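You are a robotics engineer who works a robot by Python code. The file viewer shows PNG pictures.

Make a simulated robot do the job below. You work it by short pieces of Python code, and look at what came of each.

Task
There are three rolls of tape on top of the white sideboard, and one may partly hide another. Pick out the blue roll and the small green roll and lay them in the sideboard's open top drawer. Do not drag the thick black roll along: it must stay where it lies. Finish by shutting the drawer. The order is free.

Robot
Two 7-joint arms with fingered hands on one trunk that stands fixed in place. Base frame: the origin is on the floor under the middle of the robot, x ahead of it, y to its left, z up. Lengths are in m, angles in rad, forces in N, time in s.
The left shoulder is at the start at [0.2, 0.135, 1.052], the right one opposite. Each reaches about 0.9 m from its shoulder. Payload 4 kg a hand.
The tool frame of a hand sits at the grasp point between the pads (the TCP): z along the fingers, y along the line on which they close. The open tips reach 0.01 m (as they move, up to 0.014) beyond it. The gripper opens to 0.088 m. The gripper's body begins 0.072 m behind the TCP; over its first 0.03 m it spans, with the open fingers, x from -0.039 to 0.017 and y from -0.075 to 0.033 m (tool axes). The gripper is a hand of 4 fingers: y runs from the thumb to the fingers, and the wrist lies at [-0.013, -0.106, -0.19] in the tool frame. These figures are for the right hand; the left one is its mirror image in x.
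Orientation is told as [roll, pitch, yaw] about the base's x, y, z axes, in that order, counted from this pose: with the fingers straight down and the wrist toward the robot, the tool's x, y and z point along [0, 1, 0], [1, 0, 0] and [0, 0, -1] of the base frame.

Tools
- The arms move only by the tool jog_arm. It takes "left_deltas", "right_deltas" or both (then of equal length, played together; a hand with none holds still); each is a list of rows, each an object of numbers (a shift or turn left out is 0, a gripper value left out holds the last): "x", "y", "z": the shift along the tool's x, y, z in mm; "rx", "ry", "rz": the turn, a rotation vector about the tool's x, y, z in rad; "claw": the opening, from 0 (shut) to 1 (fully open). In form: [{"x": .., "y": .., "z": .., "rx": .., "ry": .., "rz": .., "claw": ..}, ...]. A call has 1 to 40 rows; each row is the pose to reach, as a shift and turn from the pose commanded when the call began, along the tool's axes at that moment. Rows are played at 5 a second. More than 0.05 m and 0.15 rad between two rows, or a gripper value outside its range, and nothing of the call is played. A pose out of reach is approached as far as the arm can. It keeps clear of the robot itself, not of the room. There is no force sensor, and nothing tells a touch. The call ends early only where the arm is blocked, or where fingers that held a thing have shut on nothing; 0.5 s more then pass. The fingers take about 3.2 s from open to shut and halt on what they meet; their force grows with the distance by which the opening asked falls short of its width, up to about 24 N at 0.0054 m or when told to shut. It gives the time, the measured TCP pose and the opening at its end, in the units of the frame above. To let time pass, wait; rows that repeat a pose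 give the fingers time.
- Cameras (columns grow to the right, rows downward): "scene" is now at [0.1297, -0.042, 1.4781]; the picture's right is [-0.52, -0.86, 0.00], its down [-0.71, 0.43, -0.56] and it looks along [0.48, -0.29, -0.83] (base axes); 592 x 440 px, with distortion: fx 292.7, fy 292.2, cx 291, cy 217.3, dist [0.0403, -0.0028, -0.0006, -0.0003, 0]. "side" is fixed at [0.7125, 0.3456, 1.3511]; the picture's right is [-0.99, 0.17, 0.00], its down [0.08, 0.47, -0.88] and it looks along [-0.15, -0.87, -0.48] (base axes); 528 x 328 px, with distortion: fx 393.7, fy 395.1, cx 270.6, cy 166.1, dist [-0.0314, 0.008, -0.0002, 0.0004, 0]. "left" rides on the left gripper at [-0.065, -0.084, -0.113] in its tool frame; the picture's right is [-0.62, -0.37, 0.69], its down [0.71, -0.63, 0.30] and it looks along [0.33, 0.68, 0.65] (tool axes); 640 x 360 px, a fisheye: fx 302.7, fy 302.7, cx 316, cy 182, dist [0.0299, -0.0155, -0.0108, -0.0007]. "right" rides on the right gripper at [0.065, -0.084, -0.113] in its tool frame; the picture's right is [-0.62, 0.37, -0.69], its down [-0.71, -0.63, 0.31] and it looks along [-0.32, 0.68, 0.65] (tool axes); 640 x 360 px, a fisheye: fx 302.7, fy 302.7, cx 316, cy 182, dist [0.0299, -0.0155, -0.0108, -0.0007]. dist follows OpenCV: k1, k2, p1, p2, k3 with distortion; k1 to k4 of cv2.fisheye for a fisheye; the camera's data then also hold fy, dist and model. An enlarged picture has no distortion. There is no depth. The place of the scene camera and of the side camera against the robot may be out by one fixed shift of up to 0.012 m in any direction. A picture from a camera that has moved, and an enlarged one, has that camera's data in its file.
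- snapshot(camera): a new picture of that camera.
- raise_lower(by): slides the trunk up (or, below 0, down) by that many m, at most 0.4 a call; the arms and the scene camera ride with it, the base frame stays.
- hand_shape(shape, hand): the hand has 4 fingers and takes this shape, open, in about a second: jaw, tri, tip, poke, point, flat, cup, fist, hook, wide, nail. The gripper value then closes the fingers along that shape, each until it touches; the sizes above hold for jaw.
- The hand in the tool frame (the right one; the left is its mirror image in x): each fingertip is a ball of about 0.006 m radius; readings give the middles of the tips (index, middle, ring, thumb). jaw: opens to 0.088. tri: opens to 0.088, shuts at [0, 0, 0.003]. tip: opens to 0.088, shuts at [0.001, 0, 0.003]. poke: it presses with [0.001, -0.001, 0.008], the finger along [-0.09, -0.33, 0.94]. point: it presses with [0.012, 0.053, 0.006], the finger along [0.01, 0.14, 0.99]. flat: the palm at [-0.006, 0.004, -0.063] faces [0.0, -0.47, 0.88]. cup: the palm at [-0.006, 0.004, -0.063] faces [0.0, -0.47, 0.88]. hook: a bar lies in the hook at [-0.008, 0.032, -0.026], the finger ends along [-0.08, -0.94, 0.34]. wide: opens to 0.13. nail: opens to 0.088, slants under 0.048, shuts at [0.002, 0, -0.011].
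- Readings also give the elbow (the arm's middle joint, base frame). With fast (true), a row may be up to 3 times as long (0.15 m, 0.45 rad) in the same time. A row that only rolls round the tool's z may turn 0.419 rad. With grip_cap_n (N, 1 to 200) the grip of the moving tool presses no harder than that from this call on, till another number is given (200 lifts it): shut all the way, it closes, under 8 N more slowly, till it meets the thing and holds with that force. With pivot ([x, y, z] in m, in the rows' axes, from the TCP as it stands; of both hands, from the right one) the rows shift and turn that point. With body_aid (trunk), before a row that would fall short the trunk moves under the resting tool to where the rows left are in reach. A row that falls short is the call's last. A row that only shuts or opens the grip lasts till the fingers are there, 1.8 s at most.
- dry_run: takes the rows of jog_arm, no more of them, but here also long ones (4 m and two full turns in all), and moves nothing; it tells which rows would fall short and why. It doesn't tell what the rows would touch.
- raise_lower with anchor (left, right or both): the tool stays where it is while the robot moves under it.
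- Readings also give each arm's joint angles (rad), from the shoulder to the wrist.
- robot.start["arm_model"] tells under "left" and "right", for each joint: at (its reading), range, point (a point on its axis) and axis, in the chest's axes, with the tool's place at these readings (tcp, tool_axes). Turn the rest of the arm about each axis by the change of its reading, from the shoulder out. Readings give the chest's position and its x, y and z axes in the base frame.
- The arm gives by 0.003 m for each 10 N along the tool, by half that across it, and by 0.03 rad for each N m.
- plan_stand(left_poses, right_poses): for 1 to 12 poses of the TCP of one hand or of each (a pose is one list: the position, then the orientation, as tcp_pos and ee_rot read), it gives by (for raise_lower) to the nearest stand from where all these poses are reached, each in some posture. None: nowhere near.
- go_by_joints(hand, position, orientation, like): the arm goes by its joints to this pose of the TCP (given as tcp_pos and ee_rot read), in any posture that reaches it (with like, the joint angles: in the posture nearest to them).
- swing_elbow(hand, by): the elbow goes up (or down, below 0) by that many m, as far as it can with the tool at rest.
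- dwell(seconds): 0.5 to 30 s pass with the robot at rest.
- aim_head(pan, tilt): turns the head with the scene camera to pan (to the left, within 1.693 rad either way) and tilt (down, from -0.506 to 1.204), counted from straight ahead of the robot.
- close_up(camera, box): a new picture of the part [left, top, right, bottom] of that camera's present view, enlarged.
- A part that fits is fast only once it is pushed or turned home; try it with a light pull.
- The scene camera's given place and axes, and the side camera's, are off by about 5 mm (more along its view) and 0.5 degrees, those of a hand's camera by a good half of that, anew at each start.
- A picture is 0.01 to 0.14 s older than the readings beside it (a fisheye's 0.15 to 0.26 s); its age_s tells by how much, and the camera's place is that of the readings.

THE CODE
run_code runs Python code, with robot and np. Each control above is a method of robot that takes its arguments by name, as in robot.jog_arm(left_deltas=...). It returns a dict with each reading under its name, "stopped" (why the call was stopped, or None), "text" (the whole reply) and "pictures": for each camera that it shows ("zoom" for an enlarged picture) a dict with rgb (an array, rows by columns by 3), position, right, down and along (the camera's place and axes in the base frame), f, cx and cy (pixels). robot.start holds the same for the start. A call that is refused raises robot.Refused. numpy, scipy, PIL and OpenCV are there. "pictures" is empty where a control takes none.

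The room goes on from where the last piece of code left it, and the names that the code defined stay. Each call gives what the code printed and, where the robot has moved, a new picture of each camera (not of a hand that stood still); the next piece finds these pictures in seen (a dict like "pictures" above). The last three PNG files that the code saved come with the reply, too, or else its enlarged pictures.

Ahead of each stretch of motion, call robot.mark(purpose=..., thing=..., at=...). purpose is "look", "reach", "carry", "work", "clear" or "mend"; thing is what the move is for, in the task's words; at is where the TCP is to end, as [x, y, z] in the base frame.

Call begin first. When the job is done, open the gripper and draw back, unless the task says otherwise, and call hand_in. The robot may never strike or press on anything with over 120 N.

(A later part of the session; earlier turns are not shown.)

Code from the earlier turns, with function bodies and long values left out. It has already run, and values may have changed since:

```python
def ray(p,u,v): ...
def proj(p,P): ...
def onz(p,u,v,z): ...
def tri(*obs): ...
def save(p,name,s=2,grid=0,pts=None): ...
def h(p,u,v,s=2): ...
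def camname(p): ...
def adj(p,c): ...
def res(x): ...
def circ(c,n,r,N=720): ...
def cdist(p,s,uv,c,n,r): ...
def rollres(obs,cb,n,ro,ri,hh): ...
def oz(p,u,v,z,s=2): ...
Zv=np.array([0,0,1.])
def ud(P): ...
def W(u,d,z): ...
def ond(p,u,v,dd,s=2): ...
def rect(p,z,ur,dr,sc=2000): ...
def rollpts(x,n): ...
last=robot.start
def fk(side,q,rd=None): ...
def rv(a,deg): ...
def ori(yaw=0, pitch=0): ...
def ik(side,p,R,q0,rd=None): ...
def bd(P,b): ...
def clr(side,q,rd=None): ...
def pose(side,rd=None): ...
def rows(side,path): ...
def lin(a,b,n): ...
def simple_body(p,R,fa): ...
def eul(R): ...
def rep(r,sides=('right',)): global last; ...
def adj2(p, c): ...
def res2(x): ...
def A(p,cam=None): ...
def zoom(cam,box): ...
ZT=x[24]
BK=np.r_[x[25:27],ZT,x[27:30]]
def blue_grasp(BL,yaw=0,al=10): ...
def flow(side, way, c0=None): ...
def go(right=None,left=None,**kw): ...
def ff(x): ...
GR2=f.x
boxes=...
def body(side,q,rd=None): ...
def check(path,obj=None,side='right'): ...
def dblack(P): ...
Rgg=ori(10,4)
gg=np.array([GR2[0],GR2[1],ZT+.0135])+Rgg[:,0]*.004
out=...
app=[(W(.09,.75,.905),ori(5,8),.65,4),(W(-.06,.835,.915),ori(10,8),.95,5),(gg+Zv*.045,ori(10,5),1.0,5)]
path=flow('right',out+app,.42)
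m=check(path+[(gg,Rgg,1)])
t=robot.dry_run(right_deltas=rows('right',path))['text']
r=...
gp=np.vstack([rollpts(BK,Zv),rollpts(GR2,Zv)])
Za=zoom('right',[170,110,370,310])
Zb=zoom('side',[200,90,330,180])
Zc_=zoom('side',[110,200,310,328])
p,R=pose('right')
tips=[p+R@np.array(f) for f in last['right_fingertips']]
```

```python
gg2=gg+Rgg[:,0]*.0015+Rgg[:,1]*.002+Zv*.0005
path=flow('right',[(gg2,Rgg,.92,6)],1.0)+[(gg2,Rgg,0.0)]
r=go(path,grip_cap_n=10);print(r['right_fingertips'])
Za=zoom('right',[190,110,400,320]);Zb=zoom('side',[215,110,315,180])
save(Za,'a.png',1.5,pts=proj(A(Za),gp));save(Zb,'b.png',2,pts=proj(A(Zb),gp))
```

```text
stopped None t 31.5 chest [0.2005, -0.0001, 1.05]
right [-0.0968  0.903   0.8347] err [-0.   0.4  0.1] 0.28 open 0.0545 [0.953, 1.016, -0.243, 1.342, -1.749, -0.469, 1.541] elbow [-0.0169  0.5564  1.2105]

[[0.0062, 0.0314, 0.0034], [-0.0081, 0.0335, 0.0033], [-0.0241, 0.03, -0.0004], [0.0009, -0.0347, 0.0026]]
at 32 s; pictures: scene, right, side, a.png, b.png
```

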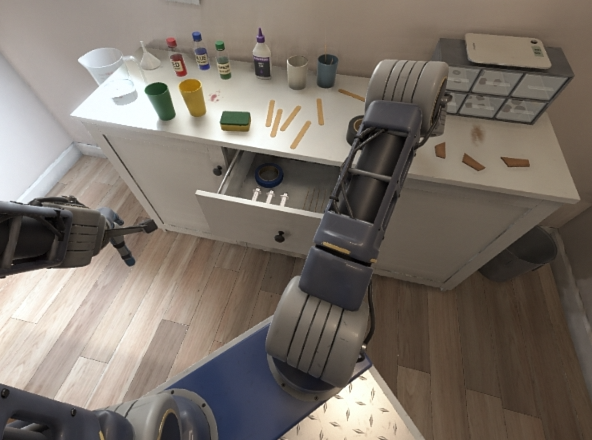

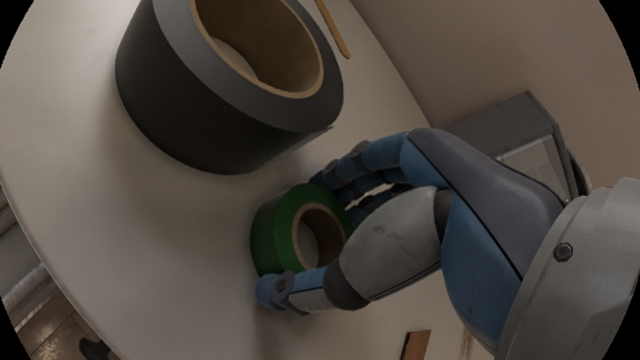

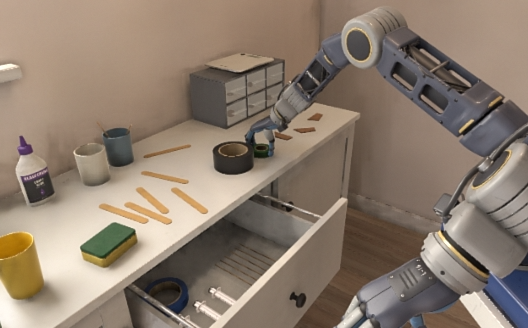

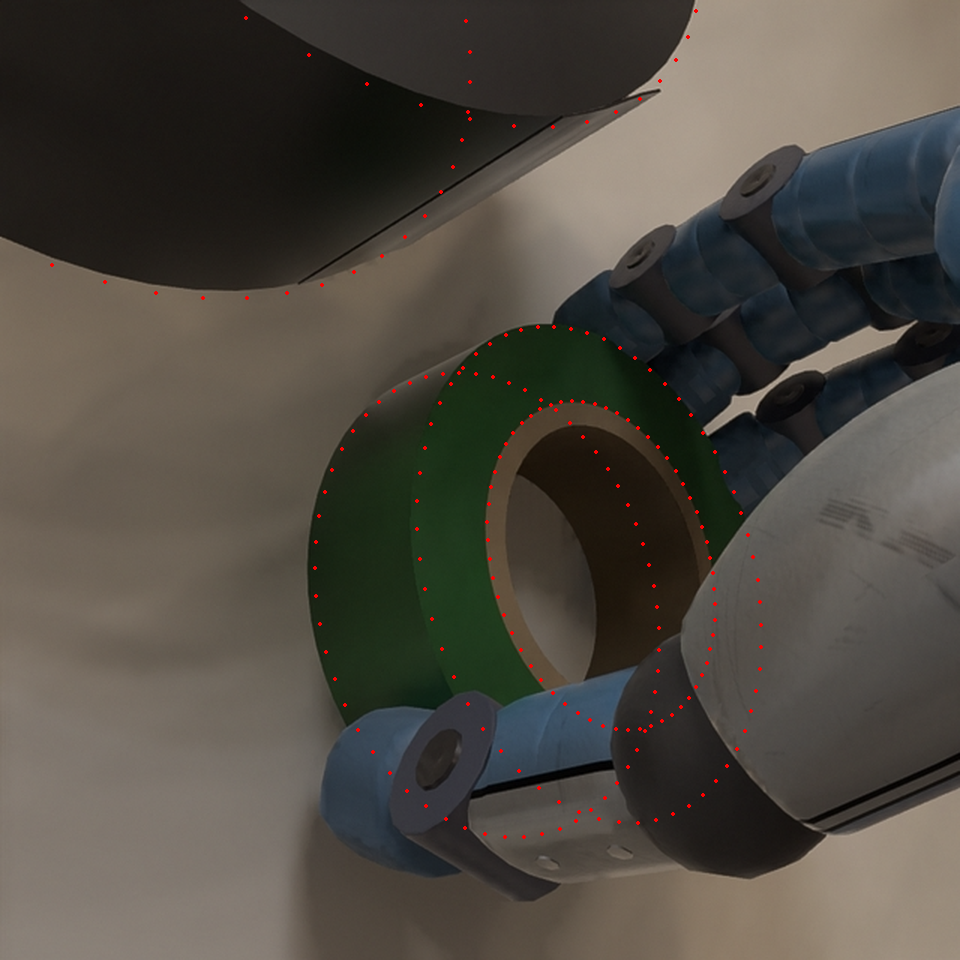

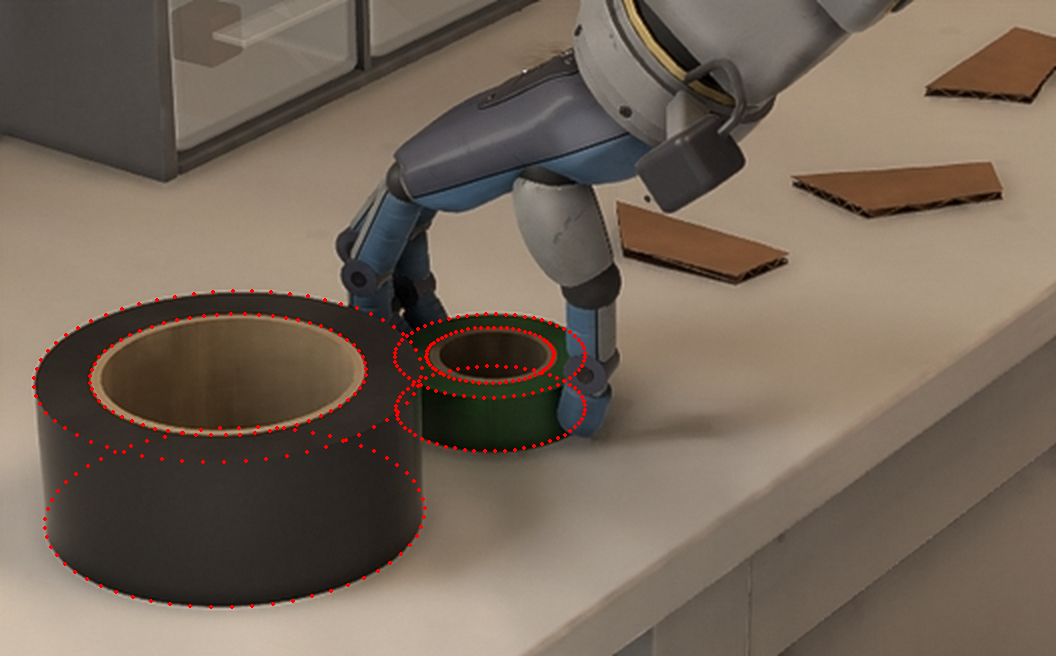

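```python
p,R=pose('right');gc_t=R.T@(np.r_[GR2[:2],ZT]-p);gn_t=R.T@Zv;print(gc_t)
grpts_t=np.vstack([circ(gc_t,gn_t,.031,36),circ(gc_t+gn_t*.019,gn_t,.031,36),[[-.01,.046,-.025],[-.01,.042,0]]])
wayG=[(gg2+Zv*.04,ori(10,5),None,4),(W(-.06,.84,.915),ori(10,8),None,4),(W(.09,.75,.905),ori(5,8),None,6),(W(.165,.708,.84),ori(0,4),None,4),(W(.18,.713,.755),ori(-4,1),None,4),(W(.188,.752,.695),ori(-4,1),None,3),(W(.195,.797,.652),ori(2,4),None,3),(W(.204,.832,.626),ori(6,7),None,4)]
path=flow('right',wayG)
m=check(path+[(W(.206,.838,.603),ori(6,4),None)],grpts_t);t=robot.dry_run(right_deltas=rows('right',path))['text'];print(m,t)
print([round(min(dblack(P) for P in p+grpts_t@R.T),3) for p,R,c in path[:14]])
```

```text
[-0.00579828 -0.00268664  0.01406338]
[-0.097  0.903  0.839] [ 1.34 -1.75 -0.47  1.55] top 0.006 thumbtip rail 0.029 thumbtip front 0.217 cam sideL 0.476 cam  obj top 0.004 front 0.265 syr 0.372 zmin 0.825
[-0.097  0.903  0.85 ] [ 1.34 -1.77 -0.48  1.57] top 0.016 thumbtip rail 0.039 thumbtip front 0.224 cam sideL 0.48 cam  obj top 0.014 front 0.266 syr 0.378 zmin 0.835
[-0.097  0.903  0.863] [ 1.35 -1.78 -0.49  1.59] top 0.029 thumbtip rail 0.052 thumbtip front 0.232 cam sideL 0.486 cam  obj top 0.027 front 0.269 syr 0.386 zmin 0.848
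[-0.097  0.903  0.875] [ 1.36 -1.79 -0.5   1.61] top 0.041 thumbtip rail 0.063 thumbtip front 0.24 cam sideL 0.491 cam  obj top 0.039 front 0.271 syr 0.394 zmin 0.860
[-0.094  0.896  0.887] [ 1.41 -1.77 -0.49  1.57] top 0.053 thumbtip rail 0.074 thumbtip front 0.242 cam sideL 0.493 cam  obj top 0.050 front 0.267 syr 0.398 zmin 0.871
[-0.086  0.879  0.9  ] [ 1.51 -1.71 -0.46  1.47] top 0.065 thumbtip rail 0.086 thumbtip front 0.239 cam sideL 0.491 cam  obj top 0.063 front 0.254 syr 0.398 zmin 0.884
[-0.074  0.858  0.911] [ 1.63 -1.61 -0.42  1.34] top 0.076 thumbtip rail 0.097 thumbtip front 0.231 thumbtip sideL 0.486 cam  obj top 0.073 front 0.238 syr 0.395 zmin 0.894
[-0.06   0.84   0.915] [ 1.73 -1.49 -0.39  1.21] top 0.08 thumbtip rail 0.102 thumbtip front 0.217 thumbtip sideL 0.475 cam  obj top 0.077 front 0.223 syr 0.387 zmin 0.898
[-0.041  0.824  0.915] [ 1.82 -1.36 -0.36  1.08] top 0.08 thumbtip rail 0.105 thumbtip front 0.203 thumbtip sideL 0.459 cam  obj top 0.077 front 0.209 syr 0.374 zmin 0.898
[-0.017  0.809  0.914] [ 1.9  -1.17 -0.35  0.93] top 0.081 thumbtip rail 0.11 thumbtip front 0.19 thumbtip sideL 0.437 cam  obj top 0.077 front 0.195 syr 0.359 zmin 0.897
[0.01  0.793 0.912] [ 1.99 -0.98 -0.35  0.8 ] top 0.084 thumbtip rail 0.116 thumbtip front 0.176 thumbtip sideL 0.412 cam  obj top 0.077 front 0.181 syr 0.342 zmin 0.896
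[0.039 0.778 0.91 ] [ 2.06 -0.79 -0.36  0.7 ] top 0.089 thumbtip rail 0.122 thumbtip front 0.163 thumbtip sideL 0.386 cam  obj top 0.076 front 0.167 syr 0.325 zmin 0.894
[0.066 0.763 0.908] [ 2.12 -0.63 -0.37  0.63] top 0.095 thumbtip rail 0.129 thumbtip front 0.15 thumbtip sideL 0.362 cam  obj top 0.075 front 0.154 syr 0.311 zmin 0.891
[0.09  0.75  0.905] [ 2.17 -0.5  -0.37  0.58] top 0.102 thumbtip rail 0.136 thumbtip front 0.139 thumbtip sideL 0.341 cam  obj top 0.075 front 0.141 syr 0.298 zmin 0.888
[0.113 0.736 0.896] [ 2.2  -0.37 -0.38  0.54] top 0.106 thumbtip rail 0.141 thumbtip front 0.123 thumbtip sideL 0.317 thumbtip  obj top 0.071 front 0.126 syr 0.283 zmin 0.880
[0.135 0.722 0.88 ] [ 2.23 -0.25 -0.39  0.53] top 0.109 thumbtip rail 0.144 thumbtip front 0.102 thumbtip sideL 0.289 thumbtip  obj top 0.066 front 0.104 syr 0.261 zmin 0.864
[0.154 0.712 0.86 ] [ 2.24 -0.16 -0.39  0.53] top 0.106 knuck rail 0.14 knuck front 0.081 thumbtip sideL 0.262 cam  obj top 0.063 front 0.084 syr 0.237 zmin 0.845
[0.165 0.708 0.84 ] [ 2.22 -0.11 -0.4   0.55] top 0.092 knuck rail 0.127 knuck front 0.066 thumbtip sideL 0.24 cam  obj top 0.055 front 0.070 syr 0.216 zmin 0.826
[0.17  0.708 0.82 ] [ 2.2  -0.08 -0.4   0.57] top 0.077 knuck rail 0.112 knuck front 0.057 thumbtip sideL 0.222 cam  obj top 0.050 front 0.065 syr 0.196 zmin 0.806
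[0.173 0.709 0.799] [ 2.17 -0.04 -0.4   0.59] top 0.064 knuck rail 0.099 knuck front 0.053 thumbtip sideL 0.204 cam  obj top 0.047 front 0.065 syr 0.174 zmin 0.784
[0.176 0.71  0.776] [ 2.14 -0.02 -0.41  0.61] top 0.054 knuck rail 0.087 knuck front 0.054 thumbtip sideL 0.187 cam  obj top 0.045 front 0.066 syr 0.152 zmin 0.761
[0.18  0.713 0.755] [ 2.1   0.   -0.42  0.62] top 0.049 knuck rail 0.078 knuck front 0.049 hand sideL 0.171 cam  obj top 0.045 front 0.068 syr 0.130 zmin 0.739
[0.183 0.722 0.734] [ 2.05  0.02 -0.43  0.63] top 0.04 knuck rail 0.068 knuck front 0.038 cam sideL 0.158 cam  obj top 0.049 front 0.077 syr 0.109 zmin 0.718
[0.186 0.737 0.713] [ 1.97  0.02 -0.42  0.63] top 0.029 knuck rail 0.053 knuck front 0.029 cam sideL 0.146 cam  obj top 0.059 front 0.092 syr 0.088 zmin 0.698
[0.188 0.752 0.695] [ 1.89  0.02 -0.4   0.64] top 0.028 knuck rail 0.04 knuck front 0.033 cam sideL 0.137 cam  obj top 0.074 front 0.107 syr 0.069 zmin 0.679
[0.19  0.767 0.678] [ 1.81  0.01 -0.4   0.64] top 0.036 knuck rail 0.033 knuck front 0.029 wrist sideL 0.132 cam  obj top 0.090 front 0.123 syr 0.053 zmin 0.663
[0.193 0.784 0.664] [ 1.74 -0.02 -0.42  0.62] top 0.036 hand rail 0.033 knuck front 0.024 wrist sideL 0.132 cam  obj top 0.104 front 0.139 syr 0.037 zmin 0.649
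[0.195 0.797 0.652] [ 1.68 -0.04 -0.44  0.61] top 0.029 hand rail 0.039 knuck front 0.024 wrist sideL 0.133 cam  obj top 0.115 front 0.153 syr 0.026 zmin 0.638
[0.198 0.809 0.643] [ 1.62 -0.05 -0.44  0.61] top 0.025 hand rail 0.038 palm front 0.028 wrist sideL 0.132 cam  obj top 0.123 front 0.165 syr 0.016 zmin 0.628
[0.201 0.82  0.634] [ 1.57 -0.06 -0.45  0.6 ] top 0.024 hand rail 0.035 hand front 0.034 wrist sideL 0.132 cam  obj top 0.131 front 0.177 syr 0.008 zmin 0.619
[0.203 0.829 0.628] [ 1.52 -0.07 -0.45  0.6 ] top 0.024 hand rail 0.031 hand front 0.039 wrist sideL 0.132 cam  obj top 0.137 front 0.185 syr 0.001 zmin 0.612
[0.204 0.832 0.626] [ 1.5  -0.07 -0.45  0.6 ] top 0.024 hand rail 0.03 hand front 0.042 wrist sideL 0.131 cam  obj top 0.139 front 0.189 syr 0.000 zmin 0.610
[0.206 0.838 0.603] [ 1.4  -0.12 -0.36  0.61] top 0.027 hand rail 0.033 hand front 0.048 fore sideL 0.129 cam  obj top 0.164 front 0.195 syr 0.000 zmin 0.589
0.006 every row is in reach
right fingertips at the last pose, as now bent (base frame): [[0.761, -0.458, 0.627], [0.753, -0.471, 0.627], [0.741, -0.48, 0.63], [0.707, -0.42, 0.619]]
[np.float64(0.016), np.float64(0.016), np.float64(0.016), np.float64(0.016), np.float64(0.015), np.float64(0.022), np.float64(0.033), np.float64(0.038), np.float64(0.04), np.float64(0.044), np.float64(0.053), np.float64(0.068), np.float64(0.087), np.float64(0.107)]
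at 32 s; pictures: scene, side
```

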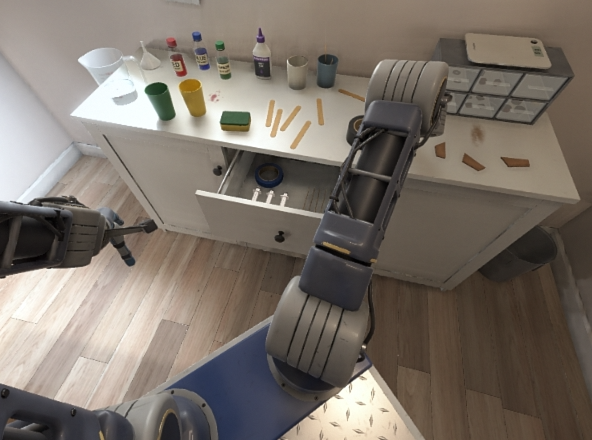

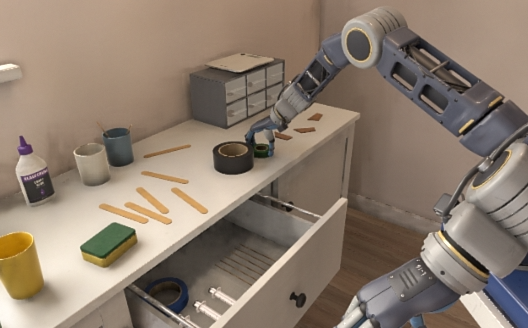

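```python
wayG[-1]=(W(.204,.835,.627),ori(6,7),None,4)
robot.mark(purpose='carry',thing='small green roll',at=[float(v) for v in W(.206,.841,.603)])
r=go(flow('right',wayG));print(r['right_fingertips'])
p,R=pose('right');print(R.T@(seen['right']['position']-p))
Zb=zoom('side',[120,200,320,328]);Za=zoom('right',[140,80,420,360])
tg=circ(W(.2,.84,.589),Zv,.031,40)
save(Za,'a.png',2,pts=proj(A(Za),np.vstack([tg,p+grpts_t@R.T])));save(Zb,'b.png',2.5,pts=proj(A(Zb),tg))
```

```text
stopped None t 38.4 chest [0.2008, 0.0001, 1.0499]
right [0.2037 0.8338 0.6264] err [-1.1  0.7 -0.6] 0.3 open 0.0541 [0.234, 1.393, -0.386, 1.503, -0.073, -0.442, 0.592] elbow [0.2218 0.552  1.0845]

[[0.0044, 0.0311, 0.003], [-0.0081, 0.0335, 0.0033], [-0.0228, 0.0292, 0.0], [0.0003, -0.0345, 0.0027]]
[-0.24750684 -0.02206004 -0.31986194]
at 38 s; pictures: scene, right, side, a.png, b.png
```

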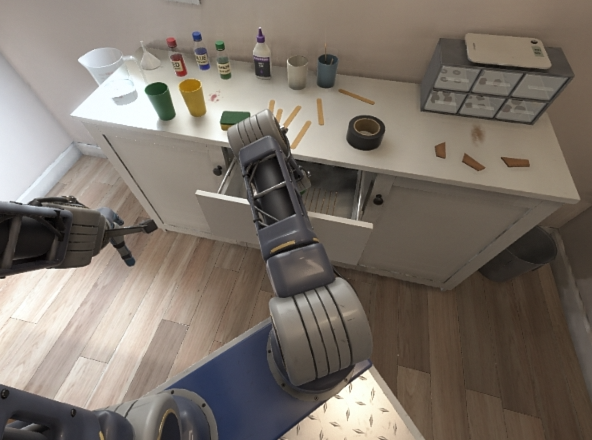

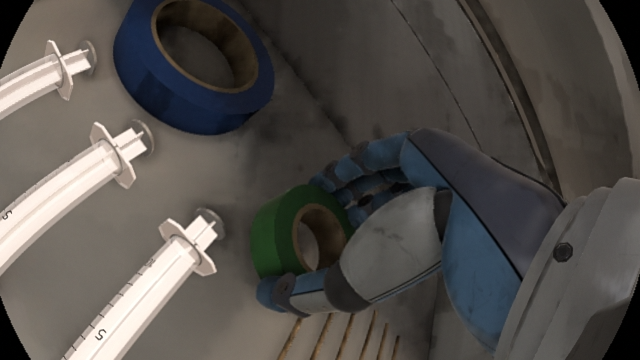

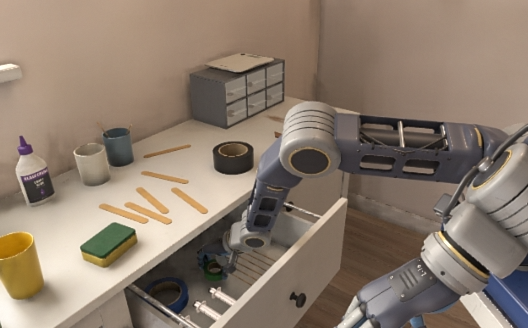

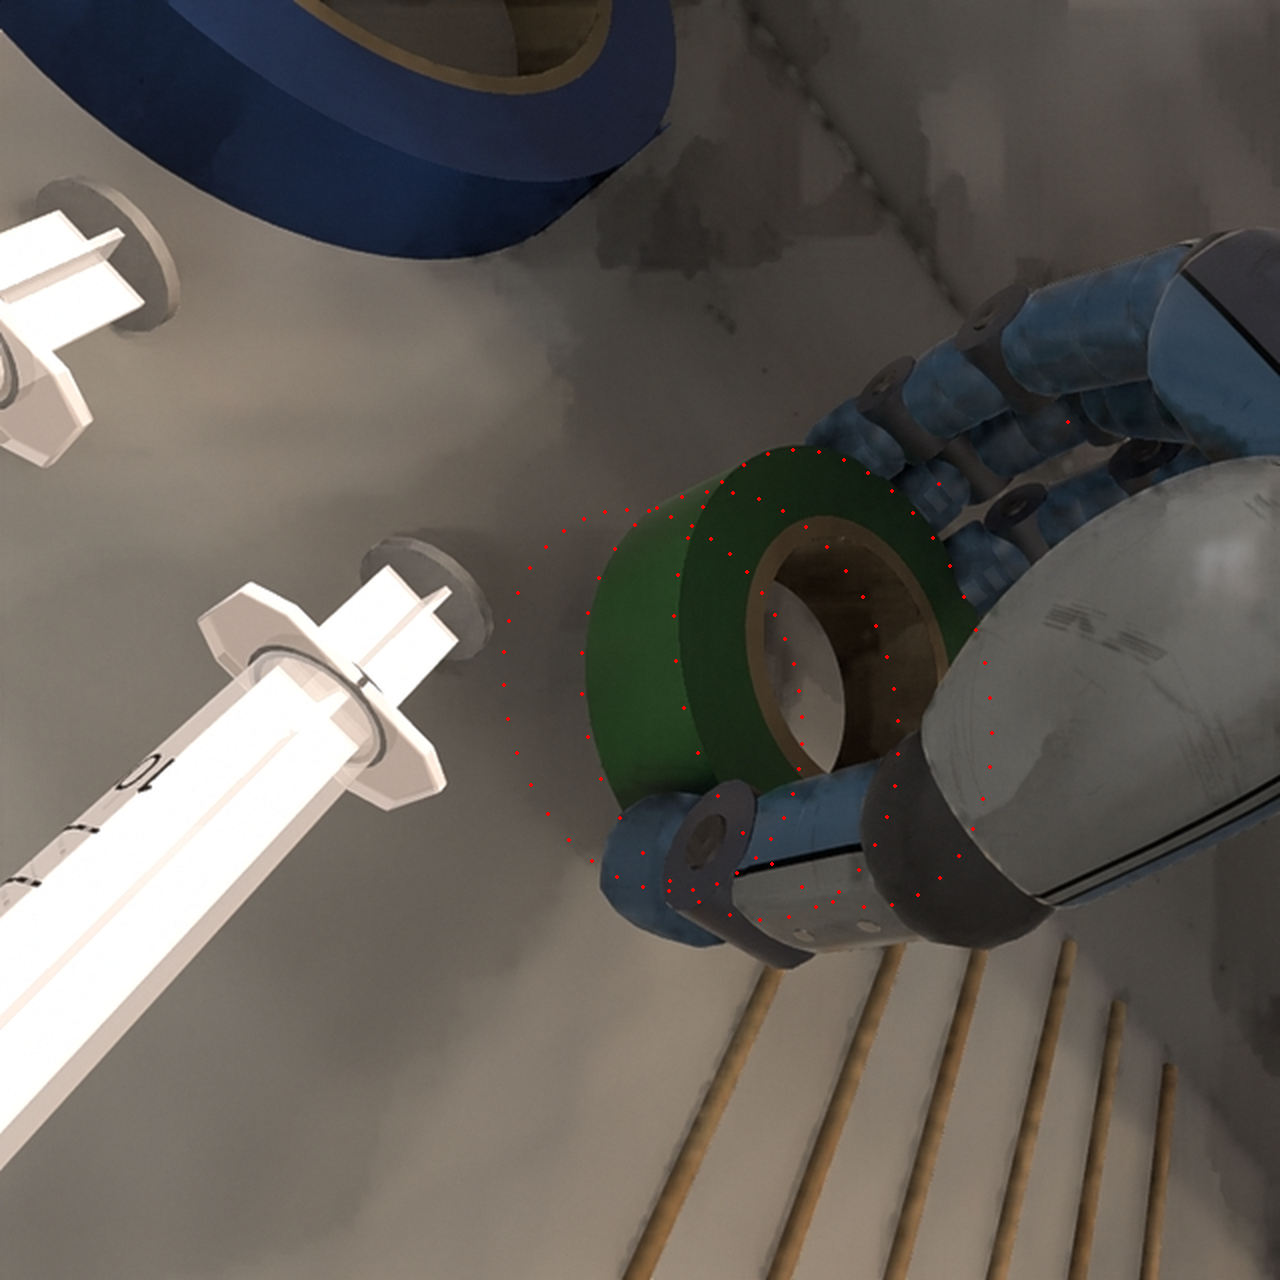

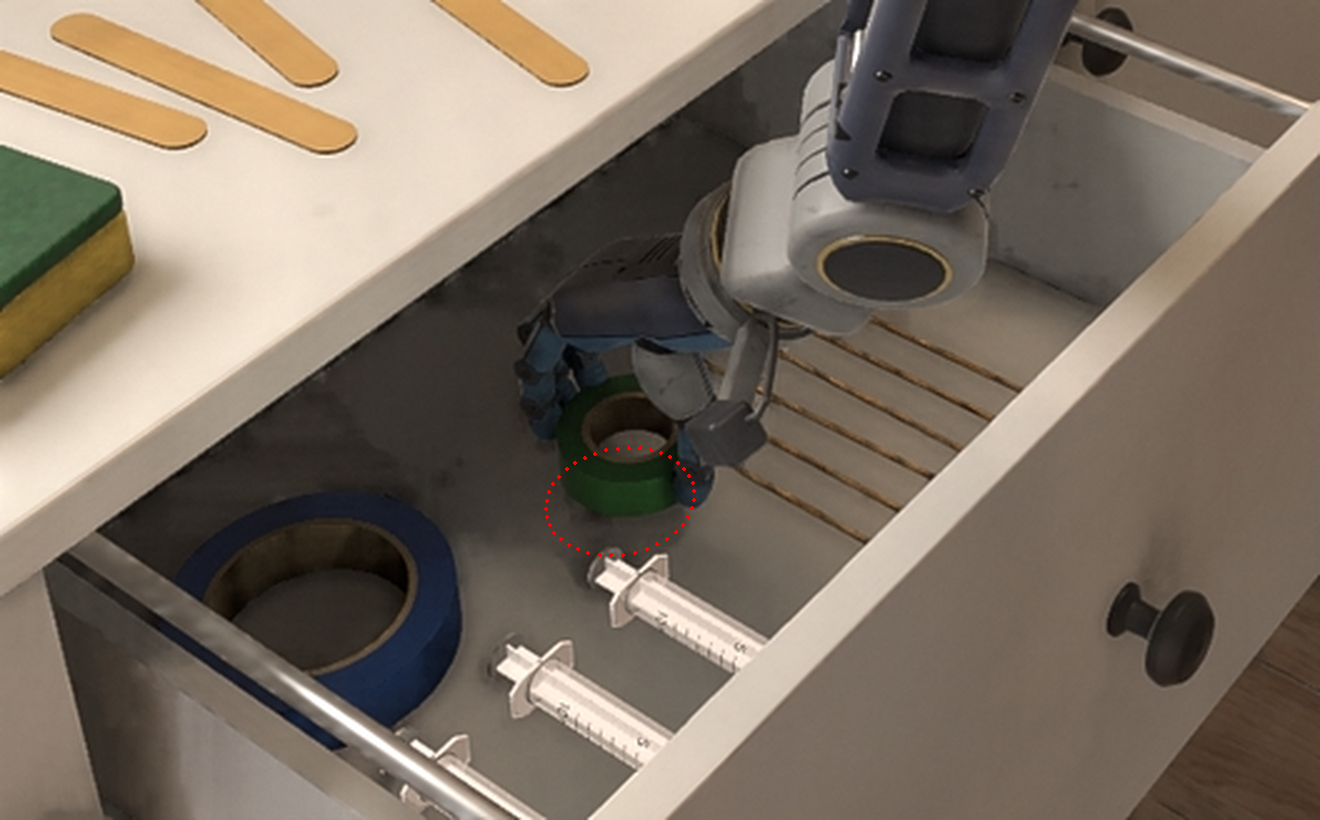

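```python
pf,Rf=W(.206,.842,.6035),ori(6,4)
r=go(flow('right',[(pf,Rf,None,5)])+[(pf,Rf,.86)]);print(r['right_fingertips'])
Zb=zoom('side',[120,200,320,328]);Za=zoom('right',[140,80,420,360])
save(Za,'a.png',1.5);save(Zb,'b.png',2,pts=proj(A(Zb),tg))
```

```text
stopped None t 40.5 chest [0.2008, 0.0001, 1.0499]
right [0.207  0.8407 0.6027] err [-0.2  1.6 -0.8] 0.24 open 0.0783 [0.278, 1.445, -0.347, 1.393, -0.11, -0.354, 0.595] elbow [0.2088 0.5568 1.0612]

[[0.0049, 0.0431, 0.0044], [-0.0089, 0.0433, 0.0041], [-0.0225, 0.0441, -0.0002], [0.0003, -0.0449, 0.0033]]
at 41 s; pictures: scene, right, side, a.png, b.png
```

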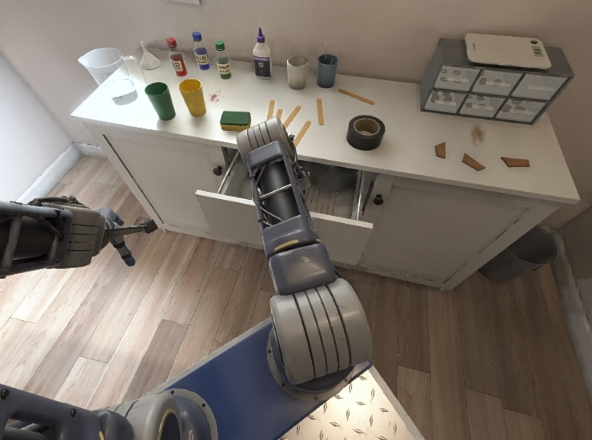

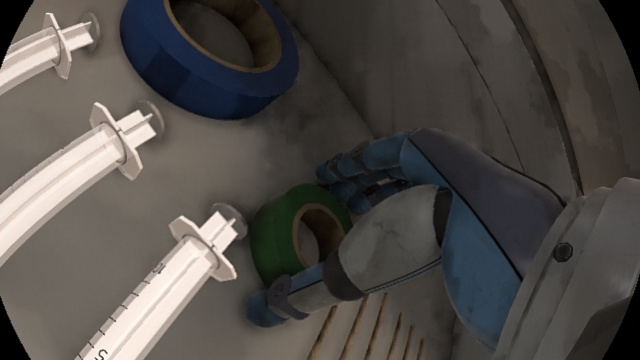

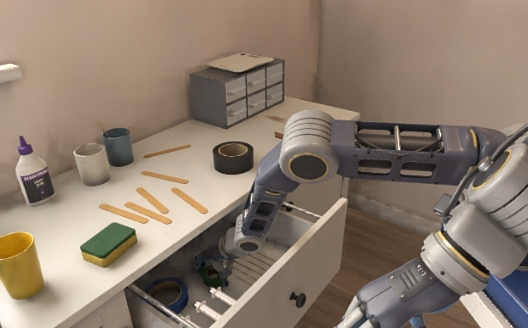

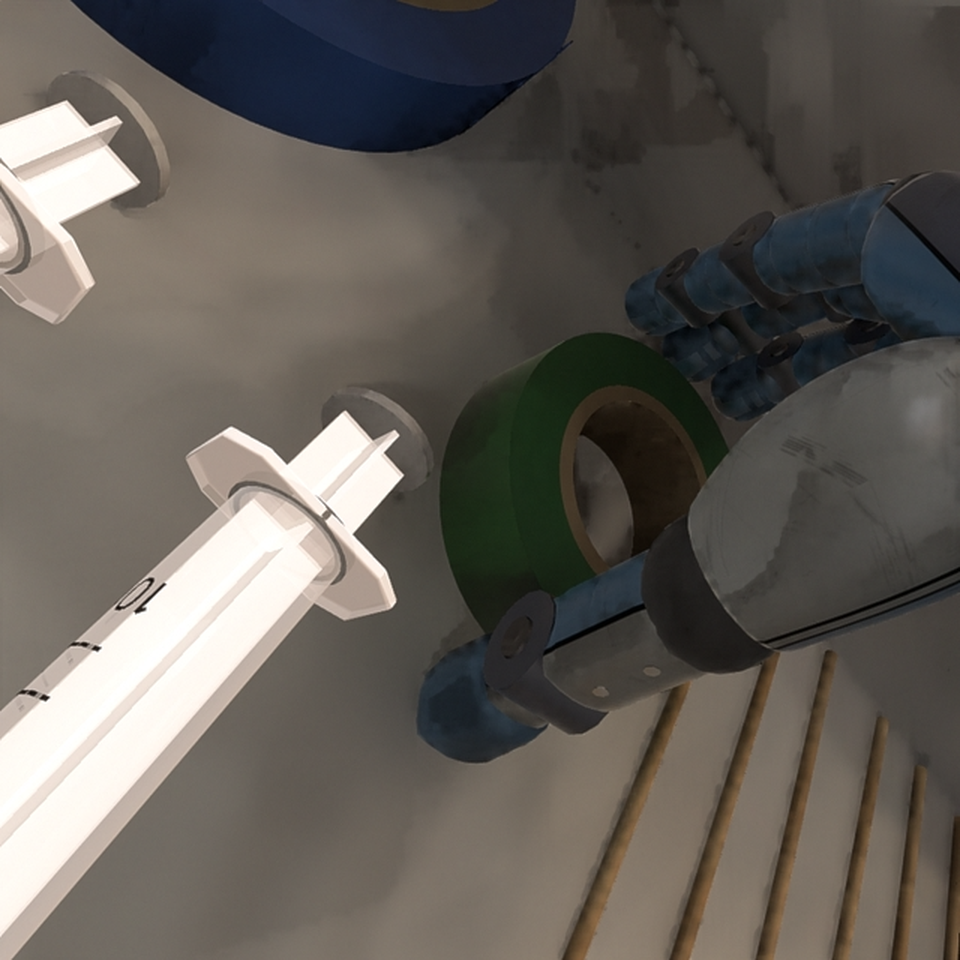

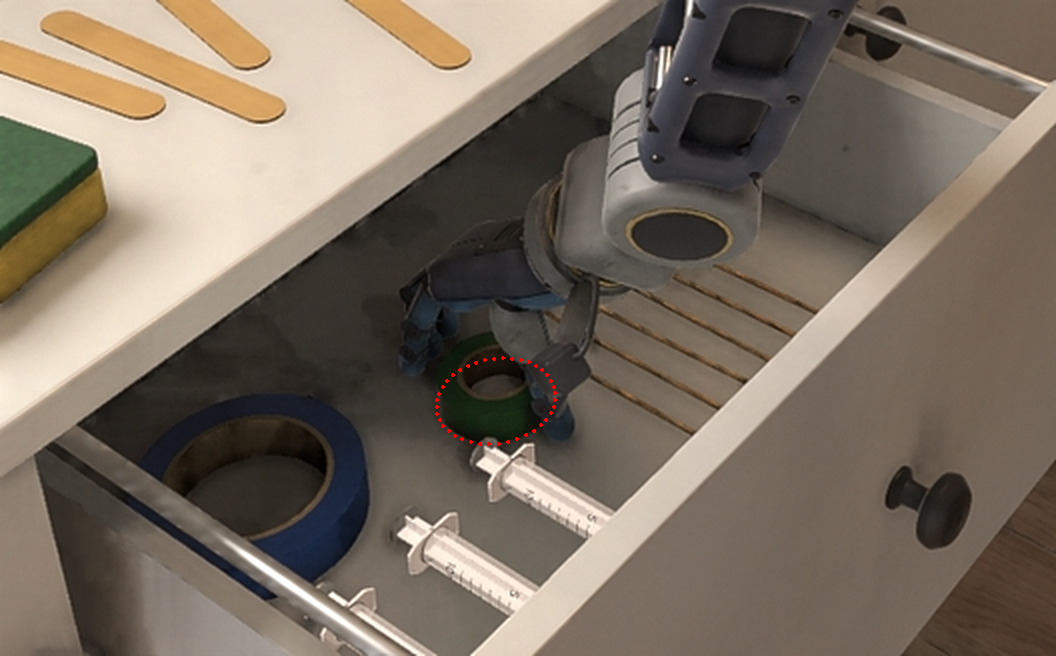

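```python
boxes['knob']=([.18,.558,.66],[.22,.592,.698])
out=[(W(.205,.839,.629),ori(6,7),.86,4),(W(.2,.797,.654),ori(2,4),.75,4),(W(.2,.752,.695),ori(-4,1),.5,3),(W(.21,.713,.755),ori(-6,1),.3,3),(W(.225,.685,.83),ori(-8,1),.1,3)]
over=[(W(.245,.61,.86),ori(-10,2),0,4),(W(.255,.54,.825),ori(-10,10),0,4),(W(.245,.545,.755),ori(-6,28),0,4),(W(.24,.562,.735),ori(-4,36),0,3)]
push=[(W(.24,.802,.735),ori(-4,36),0,8)]
path=flow('right',out+over+push,.86)
q=np.array(last['right_joint angles'])
for p,R,c in path:
    q,e=ik('right',p,R,q);cl=clr('right',q);Ps=fk('right',q)[0]
    y=.006+.044*c;F=p+np.array([[-.009,y,.003],[-.009,.021+.03*c,-.027],[0,-y,.002]])@R.T
    print(ud(p).round(3),q.round(2),ud(Ps[3]).round(2),cl['top'],cl['front'],cl['knob'],'fing',[round(float(bd(F,boxes[k]).min()-.008),3) for k in('top','rail','front')])
print(robot.dry_run(right_deltas=rows('right',path))['text'])
```

```text
[0.206 0.842 0.606] [ 0.28  1.44 -0.35  1.39 -0.11 -0.36  0.59] [0.21 0.56 1.06] (0.023, 'hand') (0.051, 'fore') (0.106, 'wrist') fing [0.15, 0.13, 0.179]
[0.206 0.841 0.613] [ 0.26  1.43 -0.36  1.42 -0.1  -0.38  0.59] [0.21 0.56 1.07] (0.022, 'hand') (0.051, 'fore') (0.105, 'wrist') fing [0.143, 0.122, 0.179]
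[0.205 0.84  0.622] [ 0.25  1.41 -0.38  1.45 -0.08 -0.41  0.59] [0.22 0.55 1.07] (0.02, 'hand') (0.05, 'fore') (0.106, 'wrist') fing [0.133, 0.113, 0.178]
[0.205 0.839 0.629] [ 0.24  1.39 -0.38  1.48 -0.08 -0.43  0.59] [0.22 0.55 1.08] (0.016, 'hand') (0.049, 'wrist') (0.108, 'wrist') fing [0.126, 0.105, 0.177]
[0.204 0.834 0.635] [ 0.24  1.37 -0.38  1.51 -0.08 -0.43  0.59] [0.22 0.55 1.09] (0.016, 'hand') (0.046, 'wrist') (0.109, 'wrist') fing [0.12, 0.098, 0.172]
[0.203 0.824 0.64 ] [ 0.22  1.34 -0.39  1.56 -0.06 -0.43  0.59] [0.23 0.55 1.1 ] (0.018, 'hand') (0.038, 'wrist') (0.109, 'wrist') fing [0.115, 0.092, 0.163]
[0.201 0.81  0.646] [ 0.2   1.31 -0.39  1.62 -0.05 -0.43  0.6 ] [0.23 0.54 1.11] (0.022, 'hand') (0.031, 'wrist') (0.108, 'wrist') fing [0.11, 0.087, 0.151]
[0.2   0.797 0.654] [ 0.18  1.28 -0.39  1.68 -0.03 -0.43  0.6 ] [0.24 0.54 1.12] (0.028, 'hand') (0.025, 'wrist') (0.11, 'cam') fing [0.103, 0.08, 0.139]
[0.199 0.783 0.665] [ 0.16  1.24 -0.4   1.74 -0.   -0.41  0.61] [0.24 0.53 1.13] (0.036, 'hand') (0.024, 'wrist') (0.112, 'cam') fing [0.093, 0.07, 0.128]
[0.199 0.767 0.679] [ 0.13  1.19 -0.41  1.81  0.03 -0.39  0.62] [0.25 0.52 1.15] (0.036, 'knuck') (0.029, 'wrist') (0.114, 'hand') fing [0.08, 0.061, 0.116]
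[0.2   0.752 0.695] [ 0.09  1.14 -0.42  1.87  0.05 -0.38  0.63] [0.25 0.51 1.17] (0.028, 'knuck') (0.033, 'cam') (0.115, 'hand') fing [0.066, 0.056, 0.105]
[0.202 0.738 0.713] [ 0.05  1.09 -0.44  1.94  0.07 -0.38  0.63] [0.26 0.5  1.19] (0.028, 'knuck') (0.031, 'cam') (0.103, 'thumbtip') fing [0.054, 0.057, 0.094]
[0.206 0.725 0.733] [ 0.01  1.03 -0.46  2.    0.09 -0.37  0.63] [0.26 0.48 1.21] (0.037, 'knuck') (0.039, 'hand') (0.095, 'thumbtip') fing [0.048, 0.066, 0.084]
[0.21  0.713 0.755] [-0.03  0.97 -0.48  2.06  0.11 -0.35  0.63] [0.26 0.46 1.23] (0.049, 'knuck') (0.049, 'hand') (0.095, 'thumbtip') fing [0.052, 0.079, 0.075]
[0.215 0.704 0.782] [-0.08  0.89 -0.52  2.1   0.13 -0.3   0.62] [0.26 0.45 1.25] (0.062, 'knuck') (0.048, 'thumbtip') (0.105, 'thumbtip') fing [0.062, 0.091, 0.069]
[0.22  0.695 0.81 ] [-0.14  0.82 -0.56  2.14  0.15 -0.25  0.61] [0.26 0.42 1.27] (0.081, 'knuck') (0.042, 'thumbtip') (0.123, 'thumbtip') fing [0.075, 0.107, 0.064]
[0.225 0.685 0.83 ] [-0.21  0.77 -0.61  2.17  0.17 -0.2   0.6 ] [0.26 0.4  1.29] (0.101, 'knuck') (0.043, 'thumbtip') (0.136, 'thumbtip') fing [0.092, 0.126, 0.063]
[0.231 0.67  0.841] [-0.29  0.74 -0.66  2.2   0.21 -0.18  0.6 ] [0.27 0.38 1.3 ] (0.12, 'knuck') (0.042, 'thumbtip') (0.141, 'thumbtip') fing [0.111, 0.146, 0.058]
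[0.236 0.65  0.851] [-0.39  0.72 -0.72  2.25  0.25 -0.17  0.61] [0.27 0.36 1.3 ] (0.142, 'knuck') (0.044, 'thumbtip') (0.146, 'thumbtip') fing [0.134, 0.168, 0.053]
[0.241 0.63  0.858] [-0.49  0.7  -0.77  2.3   0.29 -0.16  0.61] [0.28 0.34 1.31] (0.163, 'knuck') (0.05, 'thumbtip') (0.151, 'thumbtip') fing [0.157, 0.191, 0.052]
[0.245 0.61  0.86 ] [-0.57  0.7  -0.81  2.35  0.33 -0.17  0.63] [0.29 0.32 1.31] (0.182, 'knuck') (0.053, 'thumbtip') (0.154, 'thumbtip') fing [0.176, 0.21, 0.052]
[0.249 0.589 0.857] [-0.66  0.71 -0.84  2.4   0.37 -0.2   0.65] [0.3  0.3  1.31] (0.2, 'knuck') (0.056, 'thumbtip') (0.151, 'thumbtip') fing [0.195, 0.229, 0.049]
[0.252 0.567 0.848] [-0.75  0.75 -0.85  2.46  0.43 -0.25  0.68] [0.31 0.27 1.3 ] (0.219, 'knuck') (0.061, 'thumbtip') (0.144, 'thumbtip') fing [0.216, 0.248, 0.045]
[0.255 0.548 0.837] [-0.83  0.81 -0.84  2.5   0.5  -0.31  0.72] [0.33 0.25 1.28] (0.235, 'knuck') (0.069, 'thumbtip') (0.136, 'thumbtip') fing [0.233, 0.264, 0.046]
[0.255 0.54  0.825] [-0.87  0.88 -0.81  2.52  0.56 -0.37  0.76] [0.34 0.24 1.26] (0.242, 'knuck') (0.071, 'thumbtip') (0.126, 'thumbtip') fing [0.24, 0.271, 0.045]
[0.253 0.54  0.809] [-0.89  0.97 -0.77  2.52  0.61 -0.45  0.81] [0.36 0.23 1.23] (0.243, 'knuck') (0.067, 'thumbtip') (0.11, 'thumbtip') fing [0.241, 0.271, 0.04]
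[0.251 0.541 0.789] [-0.91  1.1  -0.72  2.51  0.69 -0.55  0.87] [0.38 0.22 1.19] (0.244, 'knuck') (0.058, 'knuck') (0.089, 'thumbtip') fing [0.242, 0.27, 0.037]
[0.248 0.543 0.769] [-0.94  1.24 -0.68  2.49  0.78 -0.63  0.92] [0.4  0.21 1.14] (0.246, 'knuck') (0.047, 'knuck') (0.069, 'thumbtip') fing [0.242, 0.27, 0.034]
[0.245 0.545 0.755] [-0.97  1.35 -0.65  2.46  0.86 -0.68  0.95] [0.4  0.19 1.1 ] (0.247, 'knuck') (0.042, 'knuck') (0.054, 'thumbtip') fing [0.242, 0.27, 0.032]
[0.243 0.549 0.746] [-1.    1.43 -0.63  2.43  0.94 -0.71  0.96] [0.4  0.18 1.07] (0.248, 'knuck') (0.04, 'knuck') (0.043, 'thumbtip') fing [0.241, 0.267, 0.028]
[0.242 0.554 0.738] [-1.01  1.5  -0.62  2.4   1.   -0.73  0.96] [0.4  0.18 1.05] (0.245, 'knuck') (0.036, 'knuck') (0.033, 'thumbtip') fing [0.237, 0.262, 0.023]
[0.24  0.562 0.735] [-1.    1.53 -0.63  2.38  1.01 -0.75  0.96] [0.4  0.18 1.03] (0.239, 'knuck') (0.03, 'knuck') (0.025, 'thumbtip') fing [0.231, 0.254, 0.015]
[0.238 0.579 0.735] [-0.96  1.54 -0.65  2.36  0.96 -0.76  0.98] [0.41 0.2  1.03] (0.222, 'knuck') (0.013, 'knuck') (0.017, 'thumbtip') fing [0.214, 0.238, -0.002]
[0.238 0.609 0.735] [-0.88  1.55 -0.7   2.31  0.88 -0.77  0.99] [0.41 0.23 1.03] (0.192, 'knuck') (-0.017, 'knuck') (0.015, 'thumbtip') fing [0.184, 0.208, -0.008]
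[0.237 0.648 0.735] [-0.78  1.56 -0.76  2.24  0.79 -0.76  0.98] [0.41 0.26 1.03] (0.153, 'knuck') (-0.026, 'palm') (0.027, 'thumbtip') fing [0.146, 0.17, 0.025]
[0.238 0.691 0.735] [-0.69  1.57 -0.81  2.15  0.72 -0.75  0.97] [0.4  0.3  1.03] (0.11, 'knuck') (-0.027, 'hand') (0.058, 'thumb') fing [0.104, 0.128, 0.068]
[0.238 0.732 0.735] [-0.6   1.58 -0.86  2.04  0.66 -0.71  0.96] [0.39 0.33 1.02] (0.069, 'knuck') (-0.031, 'hand') (0.067, 'hand') fing [0.064, 0.087, 0.109]
[0.239 0.768 0.735] [-0.52  1.59 -0.89  1.94  0.62 -0.68  0.94] [0.39 0.36 1.02] (0.033, 'knuck') (-0.024, 'hand') (0.077, 'wrist') fing [0.033, 0.052, 0.145]
[0.24  0.793 0.735] [-0.47  1.59 -0.91  1.87  0.6  -0.65  0.93] [0.38 0.38 1.02] (0.008, 'knuck') (-0.024, 'wrist') (0.077, 'wrist') fing [0.019, 0.027, 0.17]
[0.24  0.802 0.735] [-0.45  1.6  -0.92  1.84  0.6  -0.63  0.92] [0.38 0.38 1.02] (-0.001, 'knuck') (-0.024, 'wrist') (0.078, 'wrist') fing [0.018, 0.018, 0.179]
every row is in reach
right fingertips at the last pose, as now bent (base frame): [[0.766, -0.421, 0.758], [0.756, -0.431, 0.758], [0.744, -0.438, 0.761], [0.715, -0.37, 0.706]]
at 41 s; pictures: scene, side
```

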